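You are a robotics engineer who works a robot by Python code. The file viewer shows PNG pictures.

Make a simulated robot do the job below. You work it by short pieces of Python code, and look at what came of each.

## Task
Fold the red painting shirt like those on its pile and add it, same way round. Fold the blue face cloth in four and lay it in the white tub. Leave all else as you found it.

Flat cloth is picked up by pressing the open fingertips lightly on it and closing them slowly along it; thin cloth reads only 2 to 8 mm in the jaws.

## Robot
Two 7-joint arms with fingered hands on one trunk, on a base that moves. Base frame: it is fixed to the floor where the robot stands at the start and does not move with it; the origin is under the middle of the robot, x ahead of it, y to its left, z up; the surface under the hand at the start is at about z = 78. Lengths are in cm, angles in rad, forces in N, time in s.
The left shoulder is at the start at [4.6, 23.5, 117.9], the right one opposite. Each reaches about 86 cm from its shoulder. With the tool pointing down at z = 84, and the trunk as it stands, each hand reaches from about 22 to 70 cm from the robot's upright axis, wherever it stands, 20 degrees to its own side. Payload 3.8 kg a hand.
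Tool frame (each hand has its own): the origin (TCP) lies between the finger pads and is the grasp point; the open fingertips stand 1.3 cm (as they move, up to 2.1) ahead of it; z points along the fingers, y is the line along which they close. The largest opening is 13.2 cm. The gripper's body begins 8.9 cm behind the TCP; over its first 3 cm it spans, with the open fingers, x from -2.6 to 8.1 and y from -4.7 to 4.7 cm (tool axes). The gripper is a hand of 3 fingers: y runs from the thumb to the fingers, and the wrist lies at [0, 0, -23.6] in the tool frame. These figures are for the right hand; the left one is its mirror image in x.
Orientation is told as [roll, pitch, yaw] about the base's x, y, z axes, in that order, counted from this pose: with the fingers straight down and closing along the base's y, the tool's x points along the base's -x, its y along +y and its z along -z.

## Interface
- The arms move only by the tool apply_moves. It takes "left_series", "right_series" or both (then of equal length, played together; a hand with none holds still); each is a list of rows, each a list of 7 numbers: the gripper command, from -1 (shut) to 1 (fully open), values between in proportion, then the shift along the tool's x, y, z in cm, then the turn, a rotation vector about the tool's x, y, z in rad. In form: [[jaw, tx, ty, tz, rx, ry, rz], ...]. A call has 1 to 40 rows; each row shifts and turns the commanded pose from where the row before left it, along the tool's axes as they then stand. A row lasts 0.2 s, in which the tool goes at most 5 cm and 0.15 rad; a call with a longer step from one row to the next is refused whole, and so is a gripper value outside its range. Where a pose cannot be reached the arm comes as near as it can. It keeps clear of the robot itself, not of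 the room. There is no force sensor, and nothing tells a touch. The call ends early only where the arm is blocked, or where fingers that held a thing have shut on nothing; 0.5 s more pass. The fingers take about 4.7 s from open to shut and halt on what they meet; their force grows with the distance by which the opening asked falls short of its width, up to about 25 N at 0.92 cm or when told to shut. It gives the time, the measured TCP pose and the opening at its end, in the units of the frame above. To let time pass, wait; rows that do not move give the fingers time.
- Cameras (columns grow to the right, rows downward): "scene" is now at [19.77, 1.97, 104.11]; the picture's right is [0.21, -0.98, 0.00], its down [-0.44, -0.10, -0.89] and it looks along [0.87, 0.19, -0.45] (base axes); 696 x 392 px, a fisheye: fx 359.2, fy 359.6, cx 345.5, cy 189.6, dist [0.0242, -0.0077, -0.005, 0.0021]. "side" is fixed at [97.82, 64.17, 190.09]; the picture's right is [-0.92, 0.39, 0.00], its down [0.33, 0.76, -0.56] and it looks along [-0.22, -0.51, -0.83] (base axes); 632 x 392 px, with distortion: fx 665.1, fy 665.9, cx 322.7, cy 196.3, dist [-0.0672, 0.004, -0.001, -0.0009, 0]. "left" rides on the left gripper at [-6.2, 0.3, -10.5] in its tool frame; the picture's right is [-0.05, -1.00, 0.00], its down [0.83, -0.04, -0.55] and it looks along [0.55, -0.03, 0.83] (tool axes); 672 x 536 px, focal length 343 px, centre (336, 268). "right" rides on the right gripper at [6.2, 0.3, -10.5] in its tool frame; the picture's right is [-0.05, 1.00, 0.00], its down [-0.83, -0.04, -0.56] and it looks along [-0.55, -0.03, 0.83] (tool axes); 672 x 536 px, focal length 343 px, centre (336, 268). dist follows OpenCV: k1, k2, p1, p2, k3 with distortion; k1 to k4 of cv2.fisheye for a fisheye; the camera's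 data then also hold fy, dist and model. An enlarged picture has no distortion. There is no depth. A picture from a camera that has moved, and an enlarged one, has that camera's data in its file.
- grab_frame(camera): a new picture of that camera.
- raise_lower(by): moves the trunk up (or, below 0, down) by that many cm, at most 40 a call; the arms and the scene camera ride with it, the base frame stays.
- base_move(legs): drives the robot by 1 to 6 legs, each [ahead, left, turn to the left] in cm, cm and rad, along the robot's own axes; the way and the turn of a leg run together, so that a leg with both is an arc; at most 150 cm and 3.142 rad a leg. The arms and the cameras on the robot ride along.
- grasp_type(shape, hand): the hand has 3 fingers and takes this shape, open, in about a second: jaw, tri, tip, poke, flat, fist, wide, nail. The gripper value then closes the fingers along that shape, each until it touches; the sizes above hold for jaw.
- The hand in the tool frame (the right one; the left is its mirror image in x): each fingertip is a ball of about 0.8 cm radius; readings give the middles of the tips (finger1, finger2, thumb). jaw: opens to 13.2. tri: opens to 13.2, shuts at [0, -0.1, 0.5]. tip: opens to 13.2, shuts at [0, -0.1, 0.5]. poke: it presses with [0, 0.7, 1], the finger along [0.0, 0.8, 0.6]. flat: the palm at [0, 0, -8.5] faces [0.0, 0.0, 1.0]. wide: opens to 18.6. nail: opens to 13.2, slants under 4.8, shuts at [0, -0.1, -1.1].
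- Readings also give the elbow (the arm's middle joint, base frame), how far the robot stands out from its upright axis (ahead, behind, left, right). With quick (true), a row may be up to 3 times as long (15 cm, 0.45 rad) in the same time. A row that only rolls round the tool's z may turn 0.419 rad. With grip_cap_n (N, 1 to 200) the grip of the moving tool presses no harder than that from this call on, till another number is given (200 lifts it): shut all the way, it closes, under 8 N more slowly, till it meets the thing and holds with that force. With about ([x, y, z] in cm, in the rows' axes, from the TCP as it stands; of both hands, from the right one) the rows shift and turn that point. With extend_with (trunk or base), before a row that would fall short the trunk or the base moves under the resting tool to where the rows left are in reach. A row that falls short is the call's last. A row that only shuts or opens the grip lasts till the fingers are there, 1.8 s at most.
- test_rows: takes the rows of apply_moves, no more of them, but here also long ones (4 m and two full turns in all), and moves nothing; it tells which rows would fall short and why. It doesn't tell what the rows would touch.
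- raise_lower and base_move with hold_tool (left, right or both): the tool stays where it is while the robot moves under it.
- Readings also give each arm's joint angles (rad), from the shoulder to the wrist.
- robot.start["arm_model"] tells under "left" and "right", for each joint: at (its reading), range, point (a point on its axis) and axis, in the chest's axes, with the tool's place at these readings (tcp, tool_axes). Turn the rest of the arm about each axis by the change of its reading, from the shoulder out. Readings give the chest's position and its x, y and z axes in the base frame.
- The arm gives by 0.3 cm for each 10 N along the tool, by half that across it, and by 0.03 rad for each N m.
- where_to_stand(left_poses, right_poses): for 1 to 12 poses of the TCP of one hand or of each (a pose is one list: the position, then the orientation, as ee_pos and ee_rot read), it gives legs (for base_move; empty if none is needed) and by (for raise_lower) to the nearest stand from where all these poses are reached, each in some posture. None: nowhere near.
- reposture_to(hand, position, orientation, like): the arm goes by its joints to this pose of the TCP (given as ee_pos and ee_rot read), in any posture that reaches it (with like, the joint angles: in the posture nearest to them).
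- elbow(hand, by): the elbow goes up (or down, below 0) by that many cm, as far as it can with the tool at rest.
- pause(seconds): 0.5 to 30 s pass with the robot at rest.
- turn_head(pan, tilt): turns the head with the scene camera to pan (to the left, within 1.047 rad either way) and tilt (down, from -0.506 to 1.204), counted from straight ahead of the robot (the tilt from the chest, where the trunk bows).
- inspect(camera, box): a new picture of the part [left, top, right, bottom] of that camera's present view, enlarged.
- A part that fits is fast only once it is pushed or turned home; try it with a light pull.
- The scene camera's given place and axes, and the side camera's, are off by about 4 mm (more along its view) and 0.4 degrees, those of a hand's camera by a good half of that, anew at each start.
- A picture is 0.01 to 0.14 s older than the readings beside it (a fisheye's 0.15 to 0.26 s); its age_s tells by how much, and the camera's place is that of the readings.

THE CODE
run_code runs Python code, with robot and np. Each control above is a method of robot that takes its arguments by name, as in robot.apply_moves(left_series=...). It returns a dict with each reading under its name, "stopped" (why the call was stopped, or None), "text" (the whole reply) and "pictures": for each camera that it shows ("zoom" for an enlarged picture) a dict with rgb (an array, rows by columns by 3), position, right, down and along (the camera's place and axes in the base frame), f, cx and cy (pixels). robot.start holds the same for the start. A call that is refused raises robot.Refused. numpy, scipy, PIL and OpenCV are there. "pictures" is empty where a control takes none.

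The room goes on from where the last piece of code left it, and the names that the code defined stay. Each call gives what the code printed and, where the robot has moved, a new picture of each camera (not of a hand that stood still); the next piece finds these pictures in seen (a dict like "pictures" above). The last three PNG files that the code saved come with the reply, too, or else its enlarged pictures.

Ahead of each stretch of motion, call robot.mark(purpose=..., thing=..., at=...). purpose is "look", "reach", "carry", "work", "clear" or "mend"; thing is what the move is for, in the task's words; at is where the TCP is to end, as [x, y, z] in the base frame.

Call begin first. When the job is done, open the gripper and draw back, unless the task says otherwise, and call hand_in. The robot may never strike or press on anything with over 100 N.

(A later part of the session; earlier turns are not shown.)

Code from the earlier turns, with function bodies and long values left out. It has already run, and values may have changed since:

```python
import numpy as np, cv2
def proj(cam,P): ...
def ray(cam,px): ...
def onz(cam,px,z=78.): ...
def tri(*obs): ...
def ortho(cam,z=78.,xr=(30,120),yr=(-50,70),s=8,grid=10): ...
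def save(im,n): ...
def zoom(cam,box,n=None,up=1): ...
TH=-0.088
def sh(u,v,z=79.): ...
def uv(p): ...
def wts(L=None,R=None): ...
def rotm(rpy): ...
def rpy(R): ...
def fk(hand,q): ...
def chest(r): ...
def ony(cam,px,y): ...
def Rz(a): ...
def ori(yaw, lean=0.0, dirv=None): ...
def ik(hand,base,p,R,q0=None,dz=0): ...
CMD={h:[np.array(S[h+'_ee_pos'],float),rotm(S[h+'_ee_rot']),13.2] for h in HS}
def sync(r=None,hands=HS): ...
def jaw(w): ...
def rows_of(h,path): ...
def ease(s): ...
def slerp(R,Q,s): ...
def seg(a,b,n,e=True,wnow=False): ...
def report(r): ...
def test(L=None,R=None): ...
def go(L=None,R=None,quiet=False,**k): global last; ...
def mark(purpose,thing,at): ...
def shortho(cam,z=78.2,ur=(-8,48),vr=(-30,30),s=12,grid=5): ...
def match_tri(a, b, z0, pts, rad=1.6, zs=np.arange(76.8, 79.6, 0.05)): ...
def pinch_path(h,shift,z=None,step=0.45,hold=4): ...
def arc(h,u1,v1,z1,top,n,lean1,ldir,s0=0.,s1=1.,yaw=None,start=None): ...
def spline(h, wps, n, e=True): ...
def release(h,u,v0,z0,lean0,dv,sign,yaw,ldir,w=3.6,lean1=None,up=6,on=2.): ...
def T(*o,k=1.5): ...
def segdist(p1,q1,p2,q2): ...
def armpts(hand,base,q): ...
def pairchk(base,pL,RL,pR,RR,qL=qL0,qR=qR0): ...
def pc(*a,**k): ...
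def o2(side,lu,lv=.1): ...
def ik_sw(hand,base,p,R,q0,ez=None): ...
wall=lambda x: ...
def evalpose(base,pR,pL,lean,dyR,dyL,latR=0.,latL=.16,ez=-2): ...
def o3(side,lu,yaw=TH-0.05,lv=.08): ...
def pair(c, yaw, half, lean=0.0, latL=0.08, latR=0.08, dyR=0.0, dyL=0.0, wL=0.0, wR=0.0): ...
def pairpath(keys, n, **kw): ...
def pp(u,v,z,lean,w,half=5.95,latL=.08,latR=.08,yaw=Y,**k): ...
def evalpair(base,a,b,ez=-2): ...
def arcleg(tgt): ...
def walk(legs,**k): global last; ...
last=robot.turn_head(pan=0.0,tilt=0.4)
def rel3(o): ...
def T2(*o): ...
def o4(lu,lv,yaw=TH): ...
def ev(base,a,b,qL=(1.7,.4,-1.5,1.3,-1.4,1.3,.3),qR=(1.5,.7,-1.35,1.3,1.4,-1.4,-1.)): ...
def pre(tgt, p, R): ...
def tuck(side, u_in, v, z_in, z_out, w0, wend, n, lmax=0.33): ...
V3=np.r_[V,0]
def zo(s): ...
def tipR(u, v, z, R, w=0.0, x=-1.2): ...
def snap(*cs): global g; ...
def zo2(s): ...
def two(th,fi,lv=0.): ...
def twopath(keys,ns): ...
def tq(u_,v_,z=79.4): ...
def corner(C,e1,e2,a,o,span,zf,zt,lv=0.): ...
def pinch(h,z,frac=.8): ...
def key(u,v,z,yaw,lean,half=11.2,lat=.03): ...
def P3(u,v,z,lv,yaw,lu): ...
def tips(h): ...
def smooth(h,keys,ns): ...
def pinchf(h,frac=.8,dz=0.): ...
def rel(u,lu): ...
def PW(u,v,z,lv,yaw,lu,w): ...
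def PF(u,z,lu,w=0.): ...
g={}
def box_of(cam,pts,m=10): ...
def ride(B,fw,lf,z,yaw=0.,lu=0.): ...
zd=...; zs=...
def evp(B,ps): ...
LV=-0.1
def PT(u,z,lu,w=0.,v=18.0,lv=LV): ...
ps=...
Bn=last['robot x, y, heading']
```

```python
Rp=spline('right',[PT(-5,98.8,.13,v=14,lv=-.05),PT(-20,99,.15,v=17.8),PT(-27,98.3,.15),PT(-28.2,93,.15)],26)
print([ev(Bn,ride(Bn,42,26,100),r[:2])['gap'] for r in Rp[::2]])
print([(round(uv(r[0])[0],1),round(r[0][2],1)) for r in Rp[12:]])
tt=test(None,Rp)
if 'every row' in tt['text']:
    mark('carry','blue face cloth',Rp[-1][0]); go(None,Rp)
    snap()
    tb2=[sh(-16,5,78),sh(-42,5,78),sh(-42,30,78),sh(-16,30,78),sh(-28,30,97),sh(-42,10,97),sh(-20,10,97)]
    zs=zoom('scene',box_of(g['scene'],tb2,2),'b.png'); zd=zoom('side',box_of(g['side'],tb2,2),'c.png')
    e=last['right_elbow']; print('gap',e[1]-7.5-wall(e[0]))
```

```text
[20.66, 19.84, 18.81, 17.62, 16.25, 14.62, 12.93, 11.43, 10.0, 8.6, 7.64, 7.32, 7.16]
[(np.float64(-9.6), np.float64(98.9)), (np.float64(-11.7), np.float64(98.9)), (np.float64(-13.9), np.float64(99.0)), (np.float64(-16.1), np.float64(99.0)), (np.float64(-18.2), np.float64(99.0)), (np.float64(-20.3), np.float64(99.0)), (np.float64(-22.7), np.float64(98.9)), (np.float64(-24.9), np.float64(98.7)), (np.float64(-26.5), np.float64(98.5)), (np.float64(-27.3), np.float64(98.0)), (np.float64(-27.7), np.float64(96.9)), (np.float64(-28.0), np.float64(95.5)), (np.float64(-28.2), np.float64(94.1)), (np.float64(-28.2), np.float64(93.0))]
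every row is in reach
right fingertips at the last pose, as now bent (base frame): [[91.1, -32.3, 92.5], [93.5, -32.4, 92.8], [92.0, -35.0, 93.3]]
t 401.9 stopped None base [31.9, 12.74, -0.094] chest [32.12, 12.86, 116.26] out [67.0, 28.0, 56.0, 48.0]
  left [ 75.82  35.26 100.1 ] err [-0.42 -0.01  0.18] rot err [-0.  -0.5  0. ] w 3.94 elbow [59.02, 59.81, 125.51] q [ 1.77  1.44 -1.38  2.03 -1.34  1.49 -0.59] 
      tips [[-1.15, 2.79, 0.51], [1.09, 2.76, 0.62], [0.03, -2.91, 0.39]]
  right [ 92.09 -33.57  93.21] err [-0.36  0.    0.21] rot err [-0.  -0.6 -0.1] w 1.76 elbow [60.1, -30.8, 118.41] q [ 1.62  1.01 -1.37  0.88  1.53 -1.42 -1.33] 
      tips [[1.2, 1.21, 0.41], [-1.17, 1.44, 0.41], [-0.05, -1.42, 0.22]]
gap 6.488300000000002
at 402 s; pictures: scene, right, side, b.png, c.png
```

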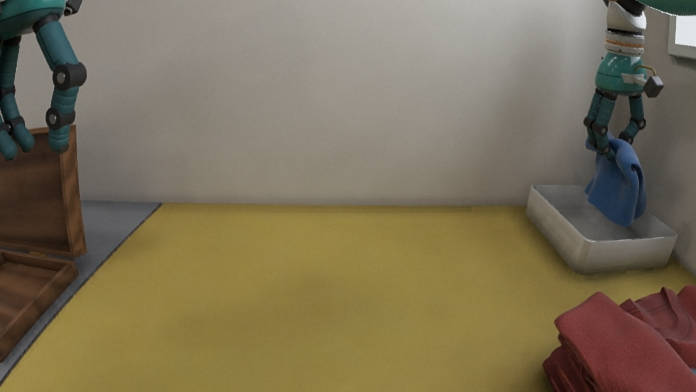

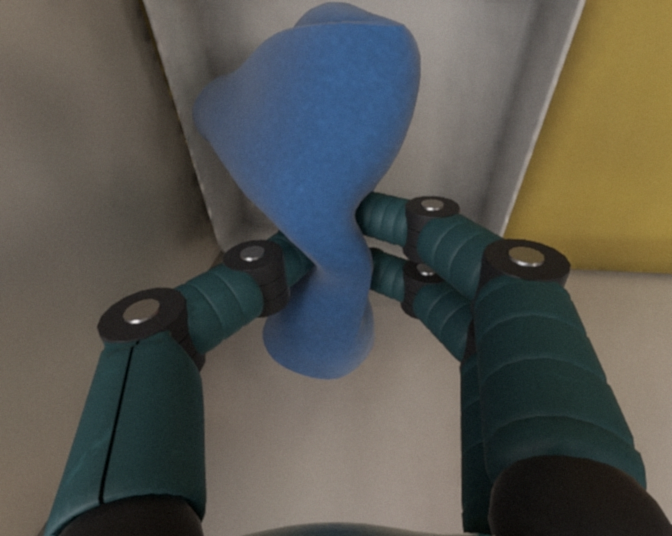

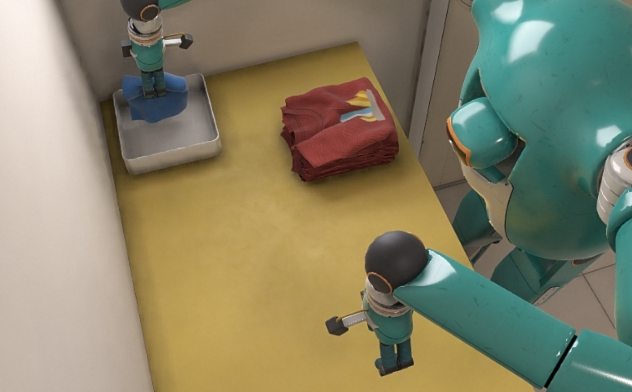

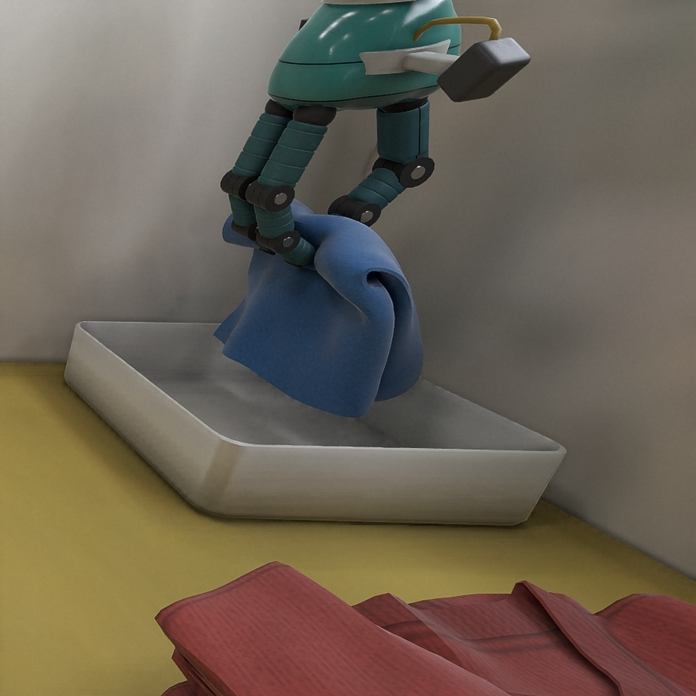

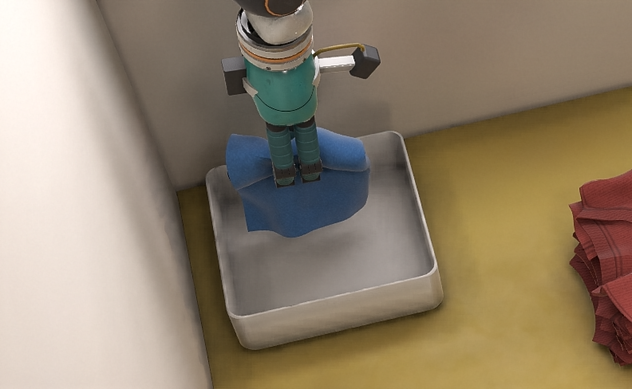

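```python
print('L1 far',T2((zs,(213,335),1),(zd,(246,231),1)))
print('L1 mid',T2((zs,(224,354),1),(zd,(293,237),1)))
print('lower near',T2((zs,(360,416),1),(zd,(364,205),1)))
print('tube',T2((zs,(423,372),1),(g['right'],(195,110),1)))
print('fold far',T2((zs,(224,228),1),(zd,(236,185),1)))
print('fold near',T2((zs,(372,274),1),(zd,(367,168),1)))
print('rim near-left',T2((zs,(226,441),1),(zd,(437,266),1)),'far-left',T2((zs,(80,323),1),(zd,(235,315),1)),'near-right',T2((zs,(563,448),1),(zd,(398,132),1)))
print(uv(np.array(last['right_ee_pos'])))
zoom('scene',[570,120,670,240],'a.png'); zoom('side',[105,60,205,135],'b.png')
save(shortho(g['right'],83.0,(-44,-14),(4,32),s=22,grid=2),'c.png')
```

```text
L1 far (array([-30.42,  24.85,  82.53]), [0.05, 0.05])
L1 mid (array([-28.11,  20.57,  82.73]), [0.01, 0.01])
lower near (array([-31.73,  12.96,  81.45]), [0.41, 0.41])
tube (array([-37.65,  15.32,  83.8 ]), [0.2, 0.2])
fold far (array([-27.69,  23.95,  91.87]), [0.07, 0.07])
fold near (array([-26.93,  11.75,  91.79]), [0.74, 0.74])
rim near-left (array([-19.6 ,   8.15,  82.84]), [0.38, 0.38]) far-left (array([-20.5 ,  27.44,  82.52]), [0.04, 0.04]) near-right (array([-39.23,   7.73,  82.4 ]), [0.09, 0.09])
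[-28.23  17.64]
at 403 s; pictures: a.png, b.png, c.png
```

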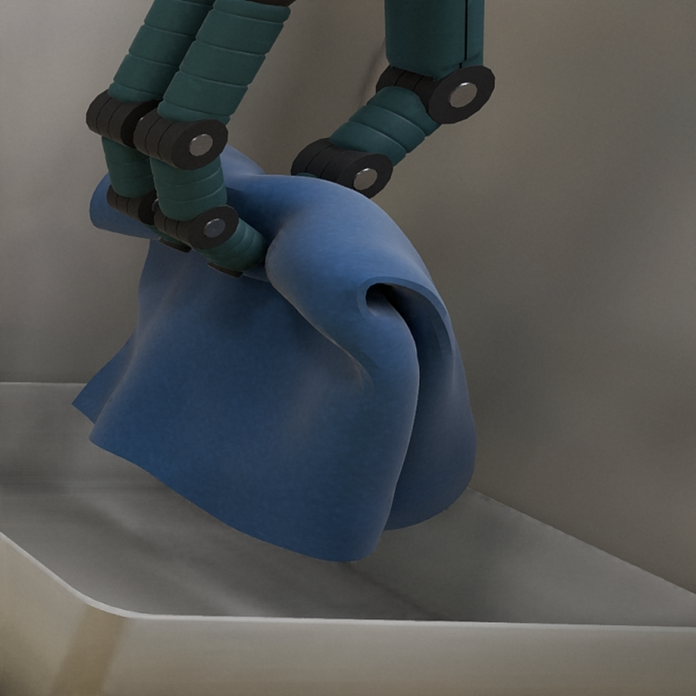

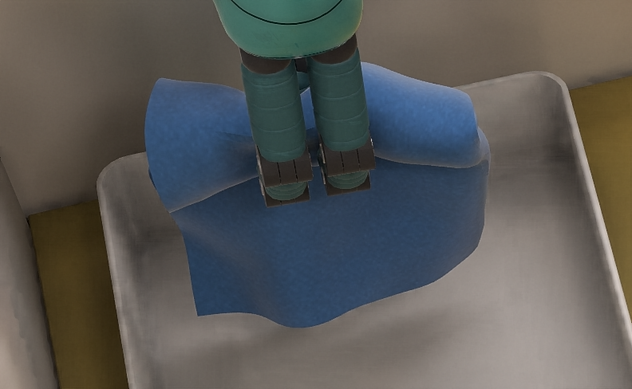

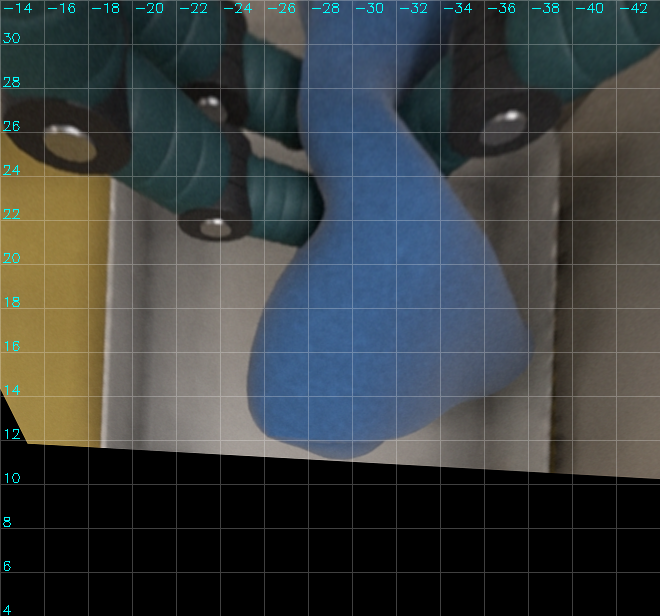

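```python
cam=g['right']; pT=np.array(last['right_ee_pos']); RT=rotm(last['right_ee_rot'])
for nm,px,xx in (('mid',(525,257),2.2),('dist',(432,206),2.1)):
    o=RT.T@(cam['position']-pT); d=RT.T@ray(cam,np.array(px,float)); print(nm,o+d*(xx-o[0])/d[0])
Rp=spline('right',[PT(-28.6,90.6,.16,v=17.9),PT(-31.3,90.4,.3,v=17.8),PT(-31.9,89.8,.52,v=17.8,lv=-.07),PT(-31.4,89.1,.68,v=17.8,lv=-.04)],18)
print([ev(Bn,ride(Bn,42,26,100),r[:2])['gap'] for r in Rp[::2]], np.linalg.norm(np.array(rows_of('right',Rp))[:,4:],axis=1).max())
tt=test(None,Rp)
if 'every row' in tt['text']:
    mark('carry','blue face cloth',Rp[-1][0]); go(None,Rp)
    snap()
    zs=zoom('scene',[560,140,690,280],'b.png'); zd=zoom('side',[95,55,235,180],'c.png')
    e=last['right_elbow']; print('gap',e[1]-7.5-wall(e[0]))
```

```text
mid [ 2.2   4.   -4.55]
dist [ 2.1   2.79 -1.58]
[7.16, 7.17, 7.16, 7.14, 7.18, 8.14, 9.42, 10.79, 12.0] 0.05933810172170747
every row is in reach
right fingertips at the last pose, as now bent (base frame): [[90.6, -35.9, 88.2], [93.0, -36.0, 88.2], [91.6, -37.9, 90.1]]
t 407.5 stopped None base [31.9, 12.74, -0.094] chest [32.09, 12.86, 116.29] out [68.0, 28.0, 56.0, 46.0]
  left [ 75.82  35.26 100.1 ] err [-0.42 -0.01  0.18] rot err [-0.  -0.5  0. ] w 3.94 elbow [59.01, 59.8, 125.61] q [ 1.77  1.43 -1.38  2.03 -1.34  1.49 -0.59] 
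      tips [[-1.15, 2.79, 0.51], [1.09, 2.76, 0.62], [0.03, -2.91, 0.39]]
  right [ 91.7  -36.76  89.4 ] err [-0.27 -0.02  0.3 ] rot err [-0.2 -0.5 -0. ] w 1.64 elbow [63.39, -25.31, 115.69] q [ 1.63  0.79 -1.63  0.8   1.19 -1.49 -1.13] 
      tips [[1.18, 1.23, 0.46], [-1.24, 1.23, 0.35], [0.03, -1.34, 0.3]]
gap 12.251369999999994
at 408 s; pictures: scene, right, side, b.png, c.png
```

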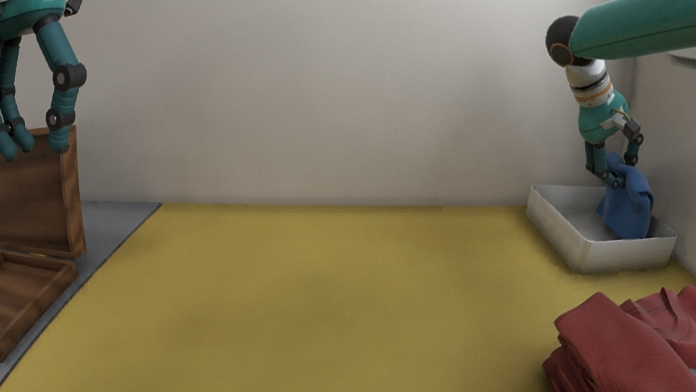

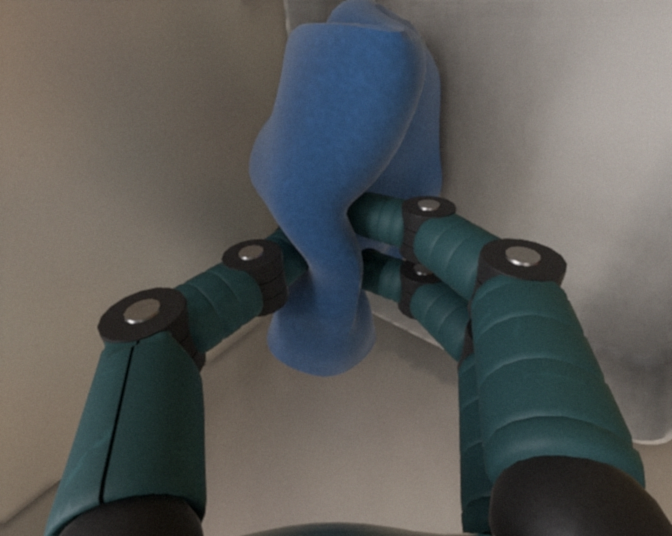

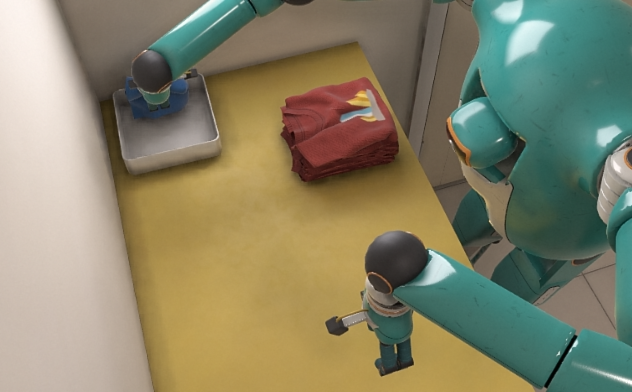

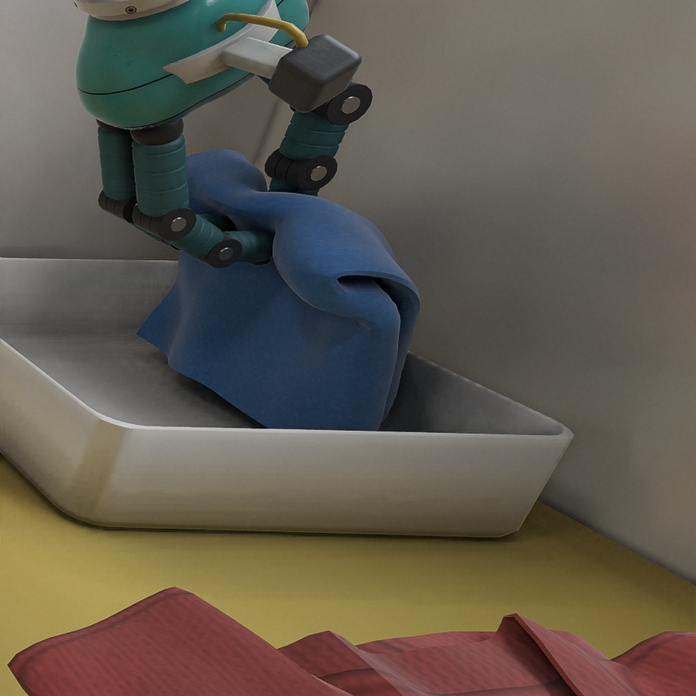

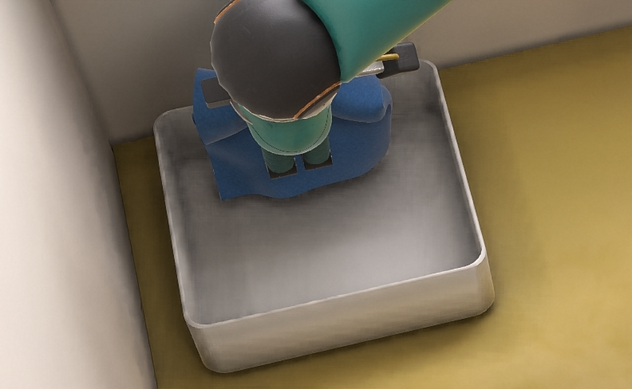

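```python
print('L1 far',T2((zs,(137,333),1),(zd,(221,200),1)))
print('L1 mid',T2((zs,(168,365),1),(zd,(285,199),1)))
for px in [(330,185),(365,175),(383,158)]:
    P=onz(zd,np.array(px,float),79.); print(px,uv(P))
for px in [(441,100),(440,180),(420,40)]:
    P=onz(g['right'],np.array(px,float),79.); print(px,uv(P))
print('rim near-left',T2((zs,(110,422),1),(zd,(482,256),1)),'near-right',T2((zs,(570,432),1),(zd,(430,63),1)))
print(tips('right'))
zoom('right',[250,0,500,260],'a.png'); zoom('side',[120,70,200,135],'b.png')
```

```text
L1 far (array([-34.23,  24.51,  78.69]), [0.11, 0.11])
L1 mid (array([-32.73,  20.17,  78.83]), [0.07, 0.07])
(330, 185) [-32.78  16.91]
(365, 175) [-32.94  14.36]
(383, 158) [-34.13  12.81]
(441, 100) [-32.79  14.69]
(440, 180) [-32.35  18.87]
(420, 40) [-34.19  12.1 ]
rim near-left (array([-19.85,   8.38,  82.58]), [0.19, 0.19]) near-right (array([-39.18,   7.71,  82.33]), [0.19, 0.19])
[np.float64(-32.34384119276594), np.float64(17.805520070028567), np.float64(89.28475208162571), np.float64(-31.021916765052605), np.float64(17.82775980903441), np.float64(88.21609816130179)]
at 408 s; pictures: a.png, b.png
```

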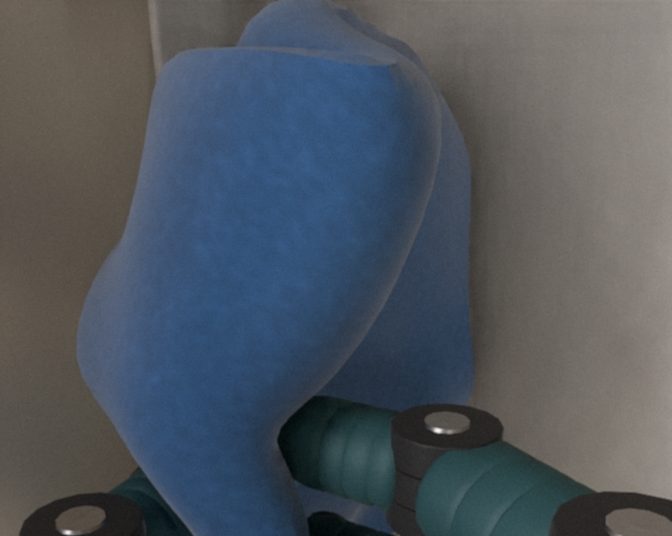

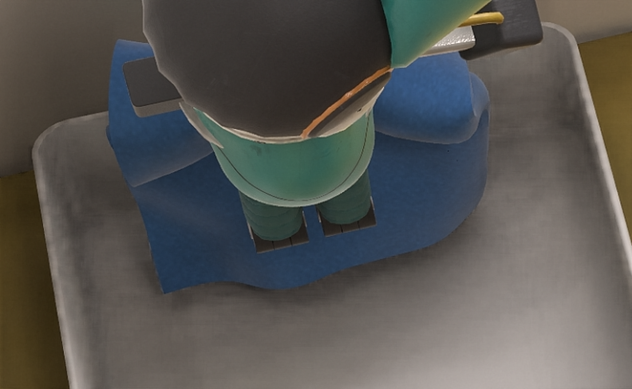

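```python
Rp=spline('right',[PT(-33.7,89.3,.68,v=17.9,lv=-.04)],5)
sv=list(CMD['right']); CMD['right']=list(Rp[-1])
Rp+=spline('right',[PT(-32.4,88.3,.68,v=17.9,lv=-.03),PT(-29.7,87.3,.68,v=17.9,lv=-.02),PT(-27.6,85.8,.68,v=17.9,lv=0),PT(-26.1,84.0,.68,v=17.9,lv=0)],16)
CMD['right']=sv
print([ev(Bn,ride(Bn,42,26,100),r[:2])['gap'] for r in Rp[::3]])
tt=test(None,Rp)
if 'every row' in tt['text']:
    mark('carry','blue face cloth',Rp[-1][0]); go(None,Rp)
    snap()
    zs=zoom('scene',[530,150,680,285],'b.png'); zd=zoom('side',[95,55,235,180],'c.png')
    e=last['right_elbow']; print('gap',e[1]-7.5-wall(e[0]))
```

```text
[12.35, 11.93, 12.33, 13.44, 14.87, 17.05, 18.62]
every row is in reach
right fingertips at the last pose, as now bent (base frame): [[91.1, -30.7, 83.2], [93.5, -30.8, 83.3], [92.2, -32.7, 84.9]]
t 412.2 stopped None base [31.9, 12.74, -0.094] chest [32.09, 12.86, 116.29] out [69.0, 28.0, 56.0, 41.0]
  left [ 75.81  35.26 100.1 ] err [-0.43 -0.01  0.18] rot err [-0.  -0.5  0. ] w 3.94 elbow [59.01, 59.8, 125.61] q [ 1.77  1.43 -1.38  2.03 -1.34  1.49 -0.59] 
      tips [[-1.15, 2.79, 0.51], [1.09, 2.76, 0.62], [0.03, -2.91, 0.39]]
  right [ 92.28 -31.45  84.19] err [-0.26  0.02  0.19] rot err [ 0.3 -0.3 -0.3] w 1.64 elbow [65.1, -19.4, 111.39] q [ 1.57  0.57 -1.6   0.56  1.17 -1.49 -1.15] 
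      tips [[1.18, 1.23, 0.46], [-1.24, 1.23, 0.35], [0.03, -1.34, 0.3]]
gap 18.3033
at 412 s; pictures: scene, right, side, b.png, c.png
```

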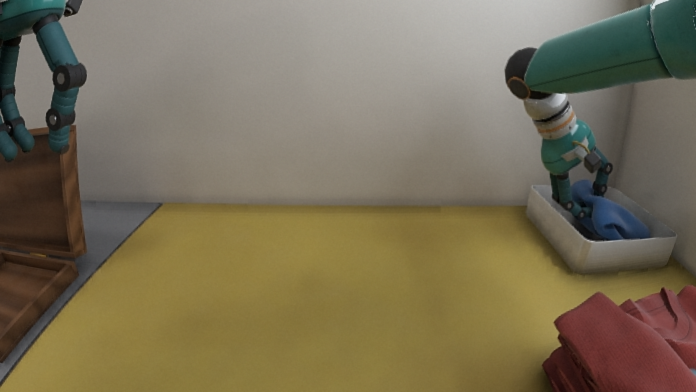

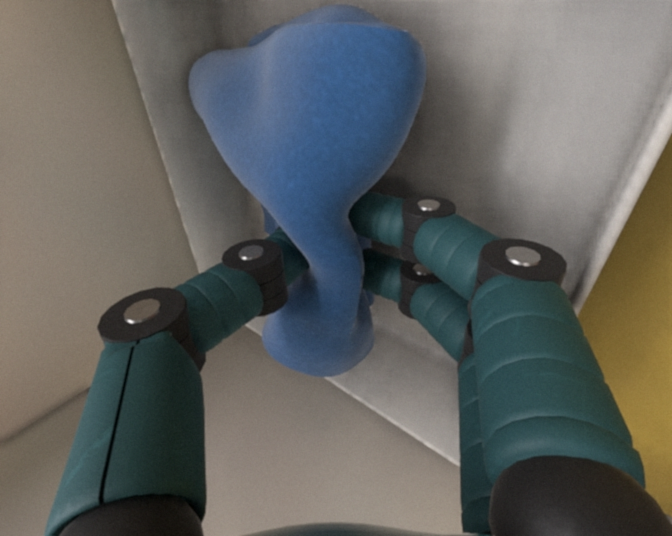

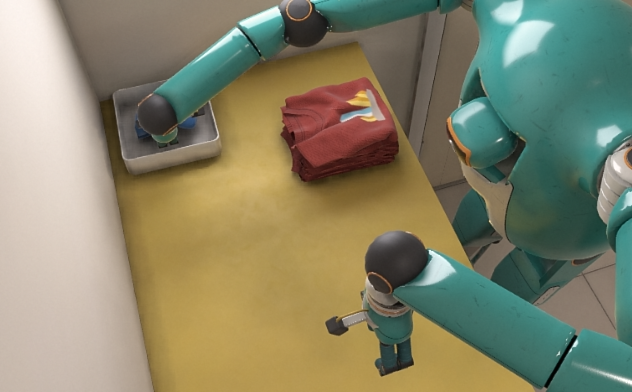

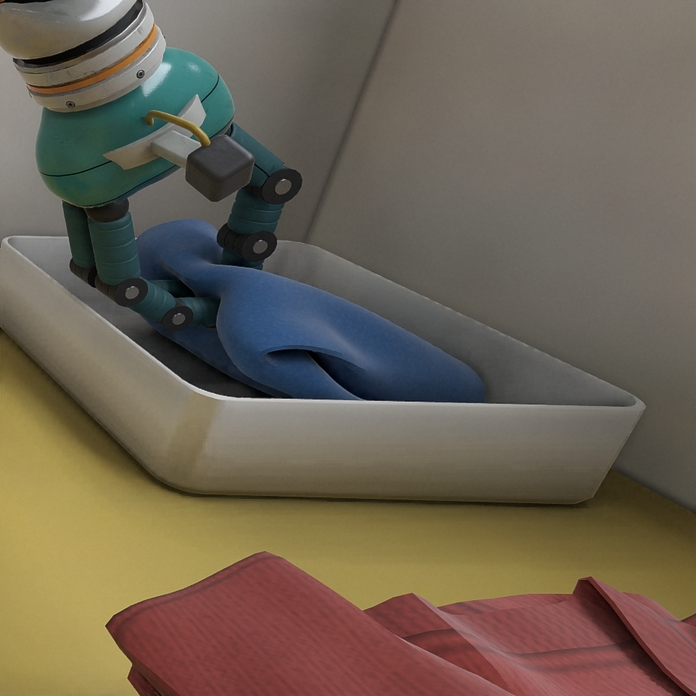

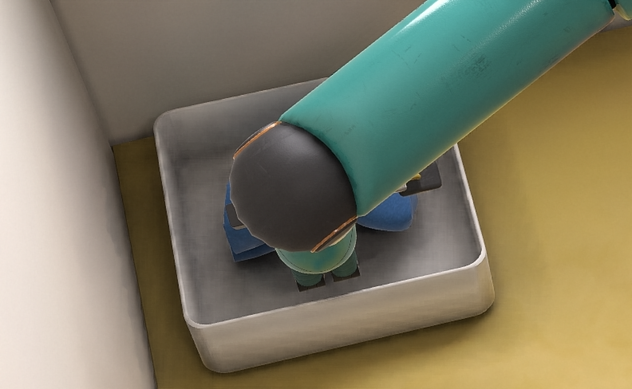

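```python
print('tube',T2((zs,(483,385),1),(g['right'],(195,70),1)))
for px in [(228,183),(224,225),(235,262)]: print(px,uv(onz(zd,np.array(px,float),79.3)))
print('fold near',T2((zs,(255,355),1),(g['right'],(410,28),1)))
for px in [(265,228),(264,205)]: print(px,uv(onz(g['right'],np.array(px,float),79.)))
zoom('side',[120,95,180,155],'a.png'); zoom('right',[170,0,480,390],'b.png')
```

```text
tube (array([-38.01,  12.48,  80.58]), [0.21, 0.21])
(228, 183) [-34.94  23.76]
(224, 225) [-31.16  24.65]
(235, 262) [-27.61  24.46]
fold near (array([-24.39,  11.39,  82.85]), [0.05, 0.05])
(265, 228) [-37.08  22.2 ]
(264, 205) [-36.72  20.39]
at 412 s; pictures: a.png, b.png
```

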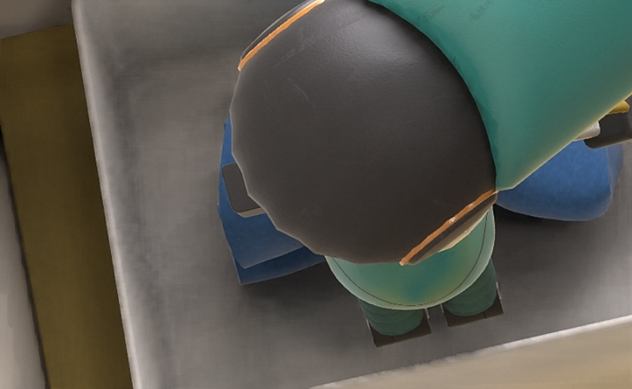

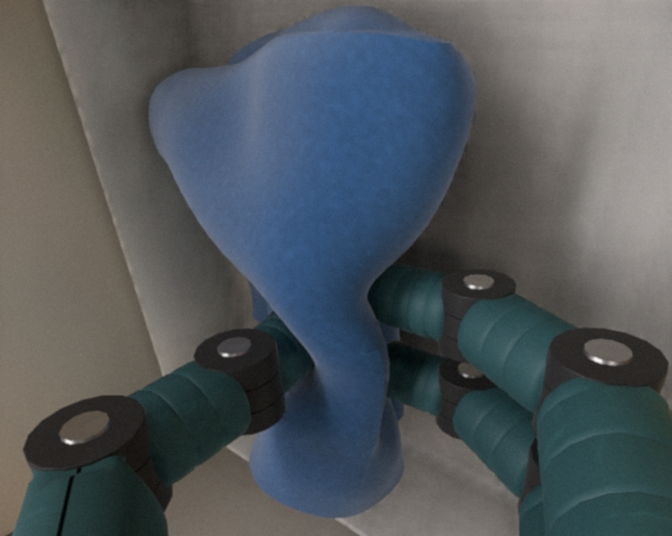

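```python
k1=PT(-25.7,84.3,.62,3.2,v=17.9,lv=0); k2=PT(-24.0,85.7,.45,5.0,v=17.9,lv=0); k3=PT(-22.6,87.8,.32,5.6,v=17.9,lv=0); k4=PT(-19,97,.25,7.0,v=16,lv=0)
cur=(CMD['right'][0],CMD['right'][1],1.9)
Rp=seg(cur,k1,4,e=False)+seg(k1,k2,5,e=False)+seg(k2,k3,3,e=False)+seg(k3,k4,6)
print([ev(Bn,ride(Bn,42,26,100),r[:2])['gap'] for r in Rp[::3]])
tt=test(None,Rp)
if 'every row' in tt['text']:
    mark('clear','blue face cloth',Rp[-1][0]); go(None,Rp)
    snap()
    zs=zoom('scene',[520,160,690,285],'b.png'); zd=zoom('side',[95,55,235,180],'c.png')
    save(np.hstack([shortho(zd,79.5,(-42,-16),(5,31),s=24,grid=2),shortho(g['right'],79.5,(-42,-16),(5,31),s=24,grid=2)]),'a.png')
    e=last['right_elbow']; print('gap',e[1]-7.5-wall(e[0]))
```

```text
[19.03, 18.12, 16.46, 14.99, 13.65, 11.66]
every row is in reach
right fingertips at the last pose, as now bent (base frame): [[89.8, -23.0, 96.6], [92.2, -23.2, 96.7], [90.8, -25.6, 97.3]]
t 416.3 stopped None base [31.89, 12.74, -0.094] chest [32.06, 12.87, 116.29] out [67.0, 28.0, 56.0, 44.0]
  left [ 75.8   35.26 100.07] err [-0.44 -0.01  0.15] rot err [-0.  -0.5  0. ] w 3.94 elbow [59.01, 59.8, 125.61] q [ 1.77  1.43 -1.38  2.03 -1.34  1.49 -0.59] 
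      tips [[-1.15, 2.79, 0.51], [1.09, 2.76, 0.62], [0.03, -2.91, 0.39]]
  right [ 90.9  -24.24  97.16] err [-0.37 -0.01  0.16] rot err [ 0.  -0.6  0.3] w 6.94 elbow [62.61, -26.6, 120.71] q [ 1.75  0.89 -1.41  0.98  1.5  -1.64 -1.11] 
      tips [[1.16, 4.13, 0.57], [-1.22, 4.22, 0.53], [-0.02, -4.43, 0.49]]
gap 10.896629999999995
at 416 s; pictures: scene, right, side, b.png, c.png, a.png
```

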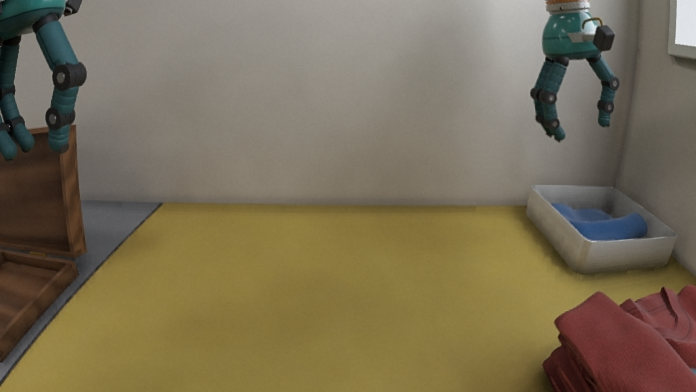

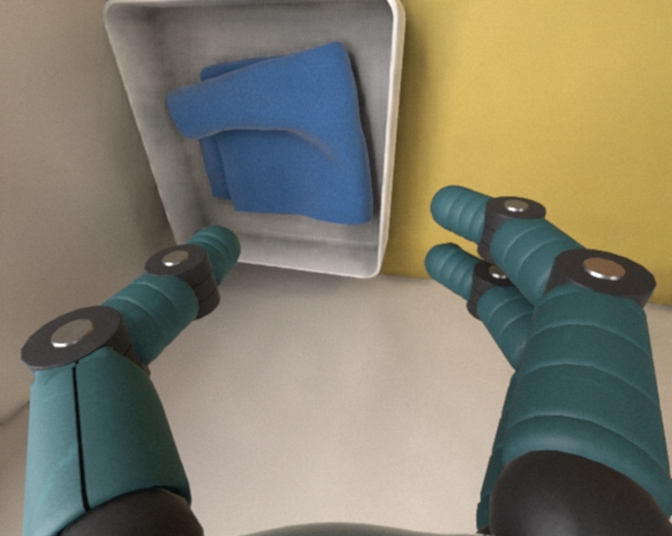

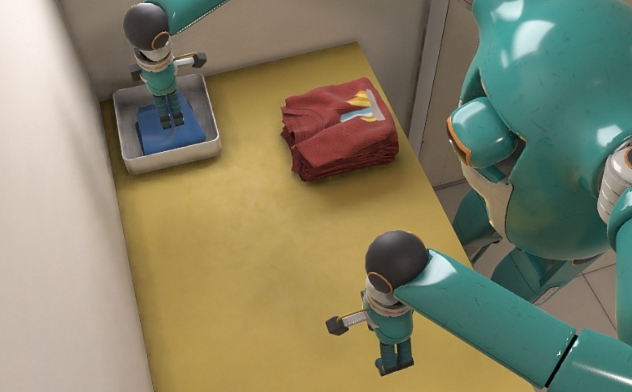

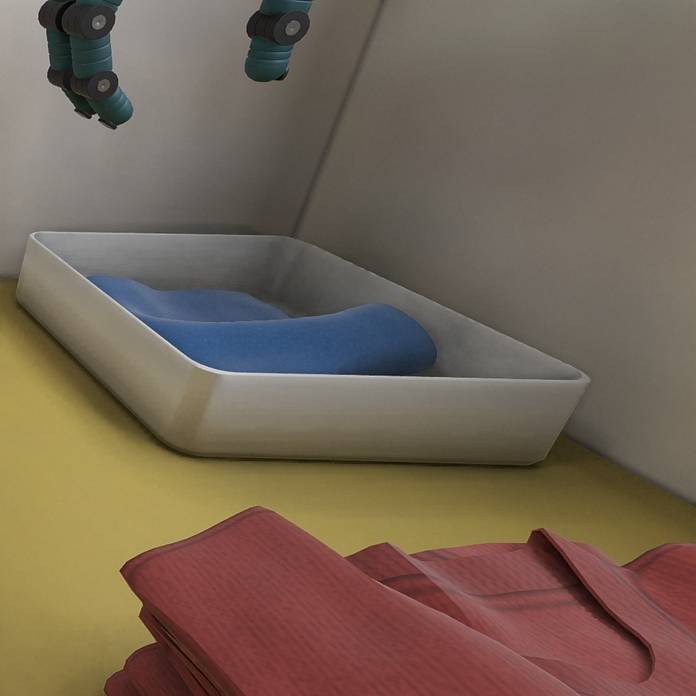

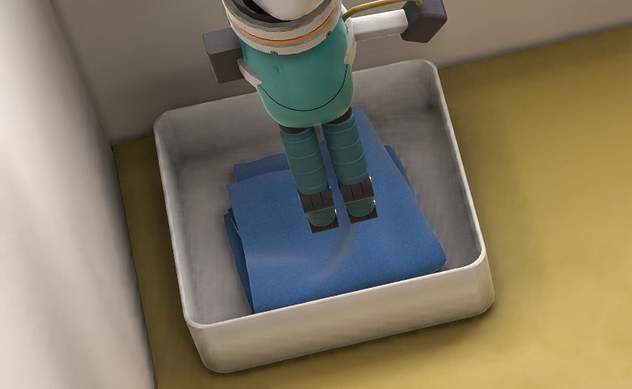

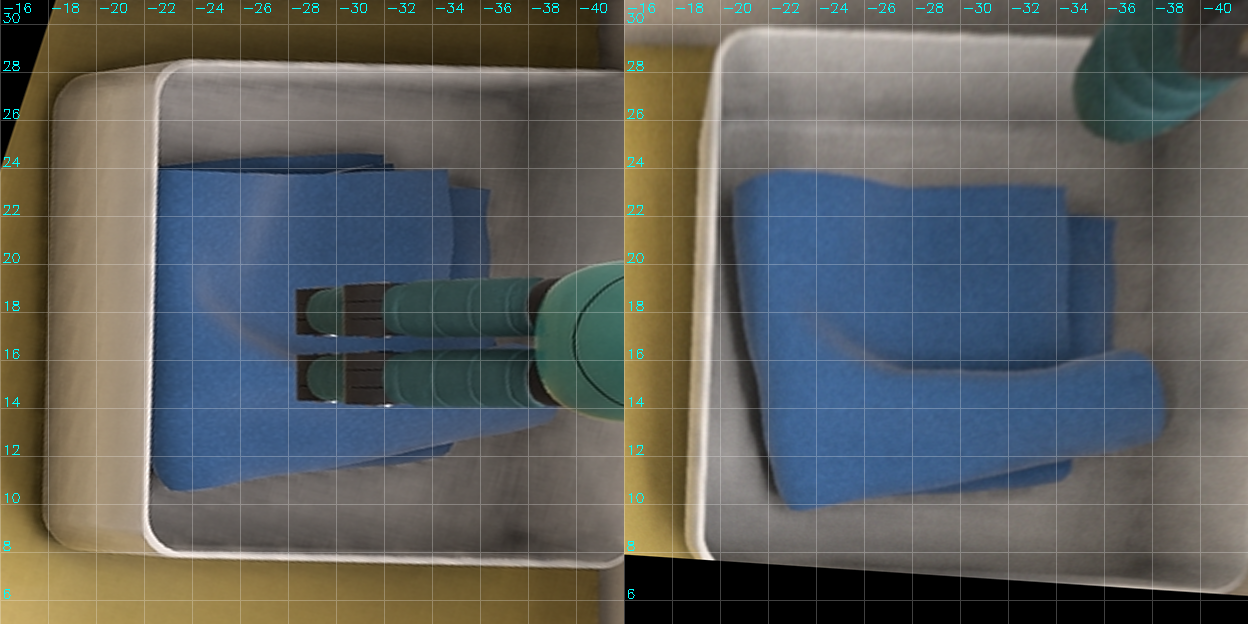

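```python
def onv(cam,px,v):
    w=ray(cam,np.array(px,float)); o=cam['position']; s=(v-uv(o)[1])/(w@V3); P=o+w*s; return np.r_[uv(P),P[2]]
for px in [(385,303),(340,312),(290,318),(230,322),(160,320),(437,355)]: print(px,onv(zs,px,14.6))
print(onv(zs,(100,277),23.8),onv(zs,(220,290),23.8))
zr=zoom('right',[130,10,410,270],'a.png')
zoom('scene',[545,185,665,255],'b.png')
for lu in (0,.1,.2):
    print(lu,ev(Bn,ride(Bn,42,26,100),PT(-32.5,81.6,lu,v=12.8,lv=0)[:2]),ev(Bn,ride(Bn,42,26,100),PT(-32.5,88,lu,v=14.5,lv=0)[:2]), ev(Bn,ride(Bn,42,26,100),PT(-32.5,81.6,lu,v=12.8,lv=.1)[:2]))
```

```text
(385, 303) [-34.99  14.6   83.31]
(340, 312) [-32.48  14.6   82.69]
(290, 318) [-29.57  14.6   82.28]
(230, 322) [-25.98  14.6   82.  ]
(160, 320) [-21.63  14.6   82.14]
(437, 355) [-39.72  14.6   79.65]
[-23.91  23.8   80.68] [-33.05  23.8   79.62]
0 {'eL': 0.0, 'eR': 0.0, 'elR': 0.73, 'elL': 2.02, 'q7': -1.55, 'gap': 4.73, 'd': 70.59} {'eL': 0.0, 'eR': 0.0, 'elR': 0.65, 'elL': 2.02, 'q7': -1.59, 'gap': 5.9, 'd': 68.78} {'eL': 0.0, 'eR': 0.0, 'elR': 0.29, 'elL': 2.02, 'q7': -1.77, 'gap': 11.05, 'd': 64.03}
0.1 {'eL': 0.0, 'eR': 0.0, 'elR': 0.82, 'elL': 2.02, 'q7': -1.45, 'gap': 4.62, 'd': 70.16} {'eL': 0.0, 'eR': 0.0, 'elR': 0.75, 'elL': 2.02, 'q7': -1.5, 'gap': 5.61, 'd': 68.66} {'eL': 0.0, 'eR': 0.0, 'elR': 0.52, 'elL': 2.02, 'q7': -1.6, 'gap': 8.94, 'd': 66.24}
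0.2 {'eL': 0.0, 'eR': 0.0, 'elR': 0.88, 'elL': 2.02, 'q7': -1.37, 'gap': 4.83, 'd': 69.17} {'eL': 0.0, 'eR': 0.0, 'elR': 0.82, 'elL': 2.02, 'q7': -1.42, 'gap': 5.68, 'd': 67.84} {'eL': 0.0, 'eR': 0.0, 'elR': 0.62, 'elL': 2.02, 'q7': -1.5, 'gap': 8.54, 'd': 66.59}
at 416 s; pictures: a.png, b.png
```

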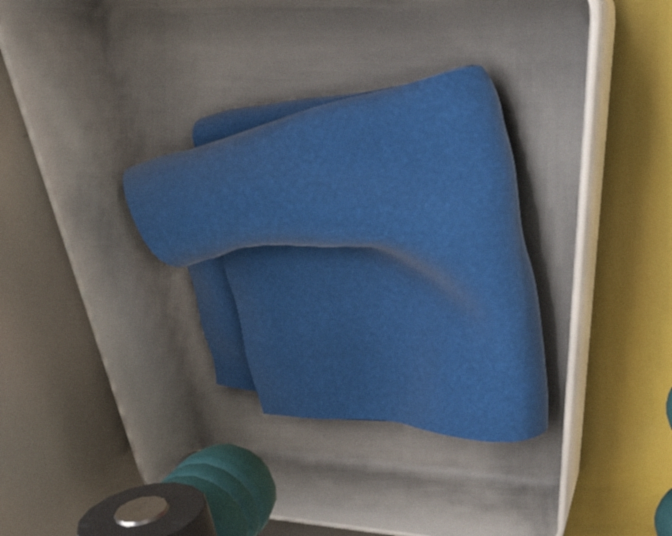

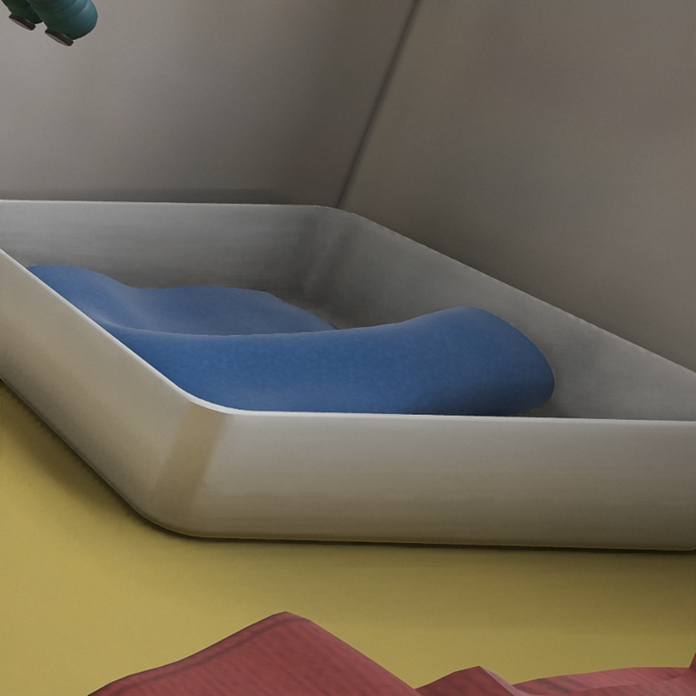

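```python
def TW(ut,uf,v,zt,zf,lv=.08): return two((ut,v,zt),(uf,v,zf),lv)
a1=TW(-33.6,-28.2,15.3,88.5,87.6); a2=TW(-34.4,-29.3,15.2,84.6,83.8)
Rp=spline('right',[a1,a2],13)
a3=TW(-34.4,-29.3,14.1,82.7,82.4); a4=TW(-34.4,-29.3,12.8,81.3,81.4); a5=TW(-34.4,-29.3,12.7,80.8,80.9); a6=TW(-34.2,-29.1,12.6,84.8,84.6)
Rp+=seg(a2,a3,4,e=False)+seg(a3,a4,4,e=False)+seg(a4,a5,2,e=False)+[a5]*2
Rp+=seg(a5,a6,4,e=False)
a7=PT(-24,94,.2,4.5,v=15,lv=0.05)
Rp+=seg(a6,a7,7)
print([ev(Bn,ride(Bn,42,26,100),r[:2])['gap'] for r in Rp[::3]],len(Rp))
tt=test(None,Rp)
if 'every row' in tt['text']:
    mark('work','blue face cloth',a5[0]); go(None,Rp[:25])
    snap(); zoom('scene',[545,185,665,255],'a.png'); e=last['right_elbow']; print('gap',e[1]-7.5-wall(e[0]))
    rest=Rp[25:]
```

```text
[10.91, 9.44, 9.19, 10.99, 13.58, 11.61, 9.72, 8.61, 8.62, 6.68, 6.3, 8.08] 36
every row is in reach
right fingertips at the last pose, as now bent (base frame): [[88.7, -25.0, 92.9], [91.0, -25.2, 92.9], [89.2, -33.5, 94.8]]
t 421.3 stopped None base [31.9, 12.74, -0.094] chest [32.07, 12.87, 116.29] out [65.0, 28.0, 56.0, 51.0]
  left [ 75.8   35.26 100.1 ] err [-0.44 -0.01  0.18] rot err [-0.  -0.5  0. ] w 3.94 elbow [59.01, 59.8, 125.61] q [ 1.77  1.43 -1.38  2.03 -1.34  1.49 -0.59] 
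      tips [[-1.15, 2.79, 0.51], [1.09, 2.76, 0.62], [0.03, -2.91, 0.39]]
  right [ 86.65 -36.67  81.59] err [-0.24  0.08  0.29] rot err [-0.1 -0.2  0.4] w 3.47 elbow [60.18, -29.7, 111.29] q [ 1.4   0.89 -1.23  0.54  1.62 -1.44 -1.65] 
      tips [[1.11, 2.52, 0.44], [-1.24, 2.48, 0.48], [0.0, -2.69, 0.29]]
gap 7.594939999999994
at 421 s; pictures: scene, right, side, a.png
```

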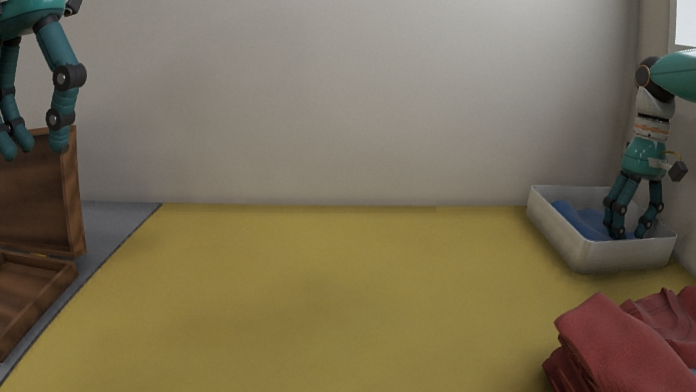

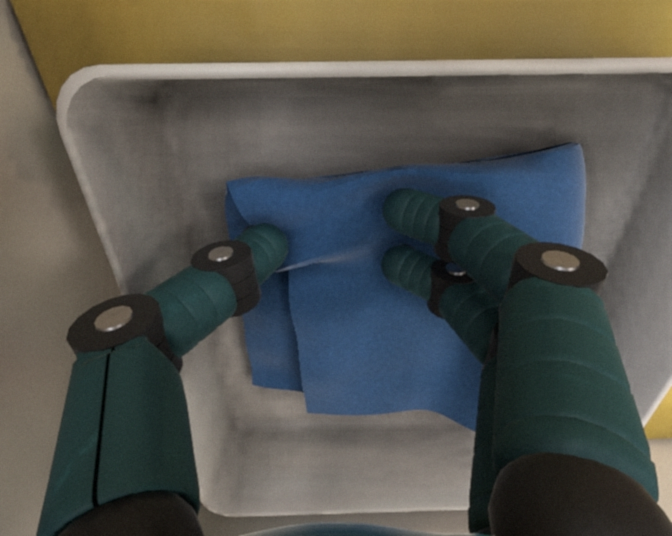

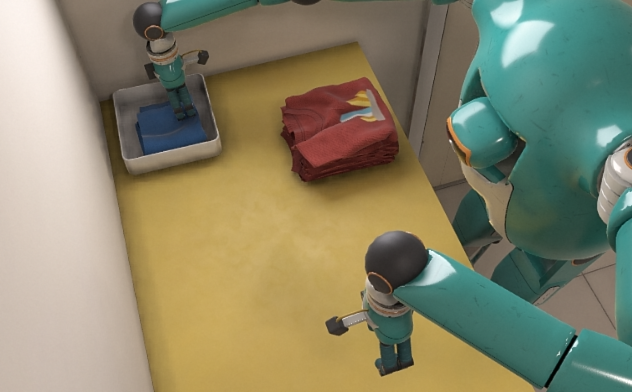

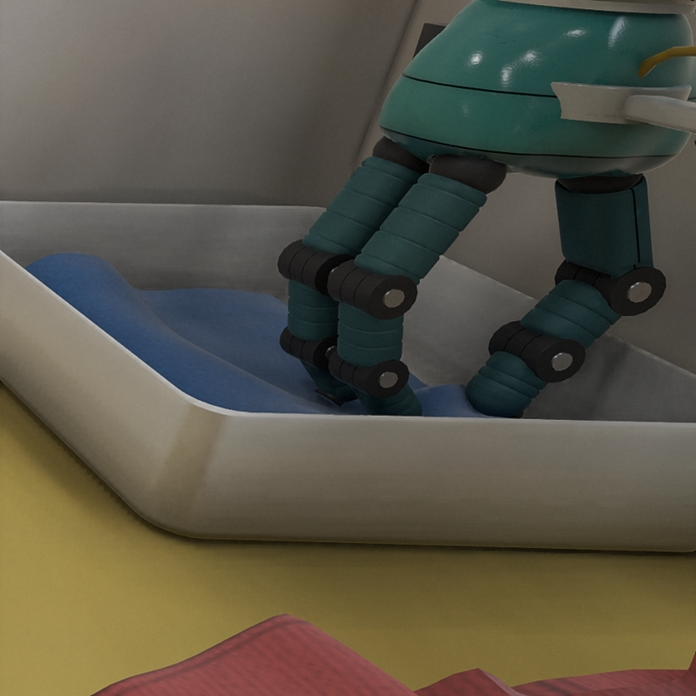

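```python
zd=zoom('side',[115,85,220,165],'b.png')
zr=zoom('right',[200,130,460,340],'c.png')
save(np.hstack([shortho(zd,80,(-42,-16),(5,31),s=24,grid=2),shortho(g['right'],80,(-42,-16),(5,31),s=24,grid=2)]),'a.png')
```

```text
at 421 s; pictures: b.png, c.png, a.png
```

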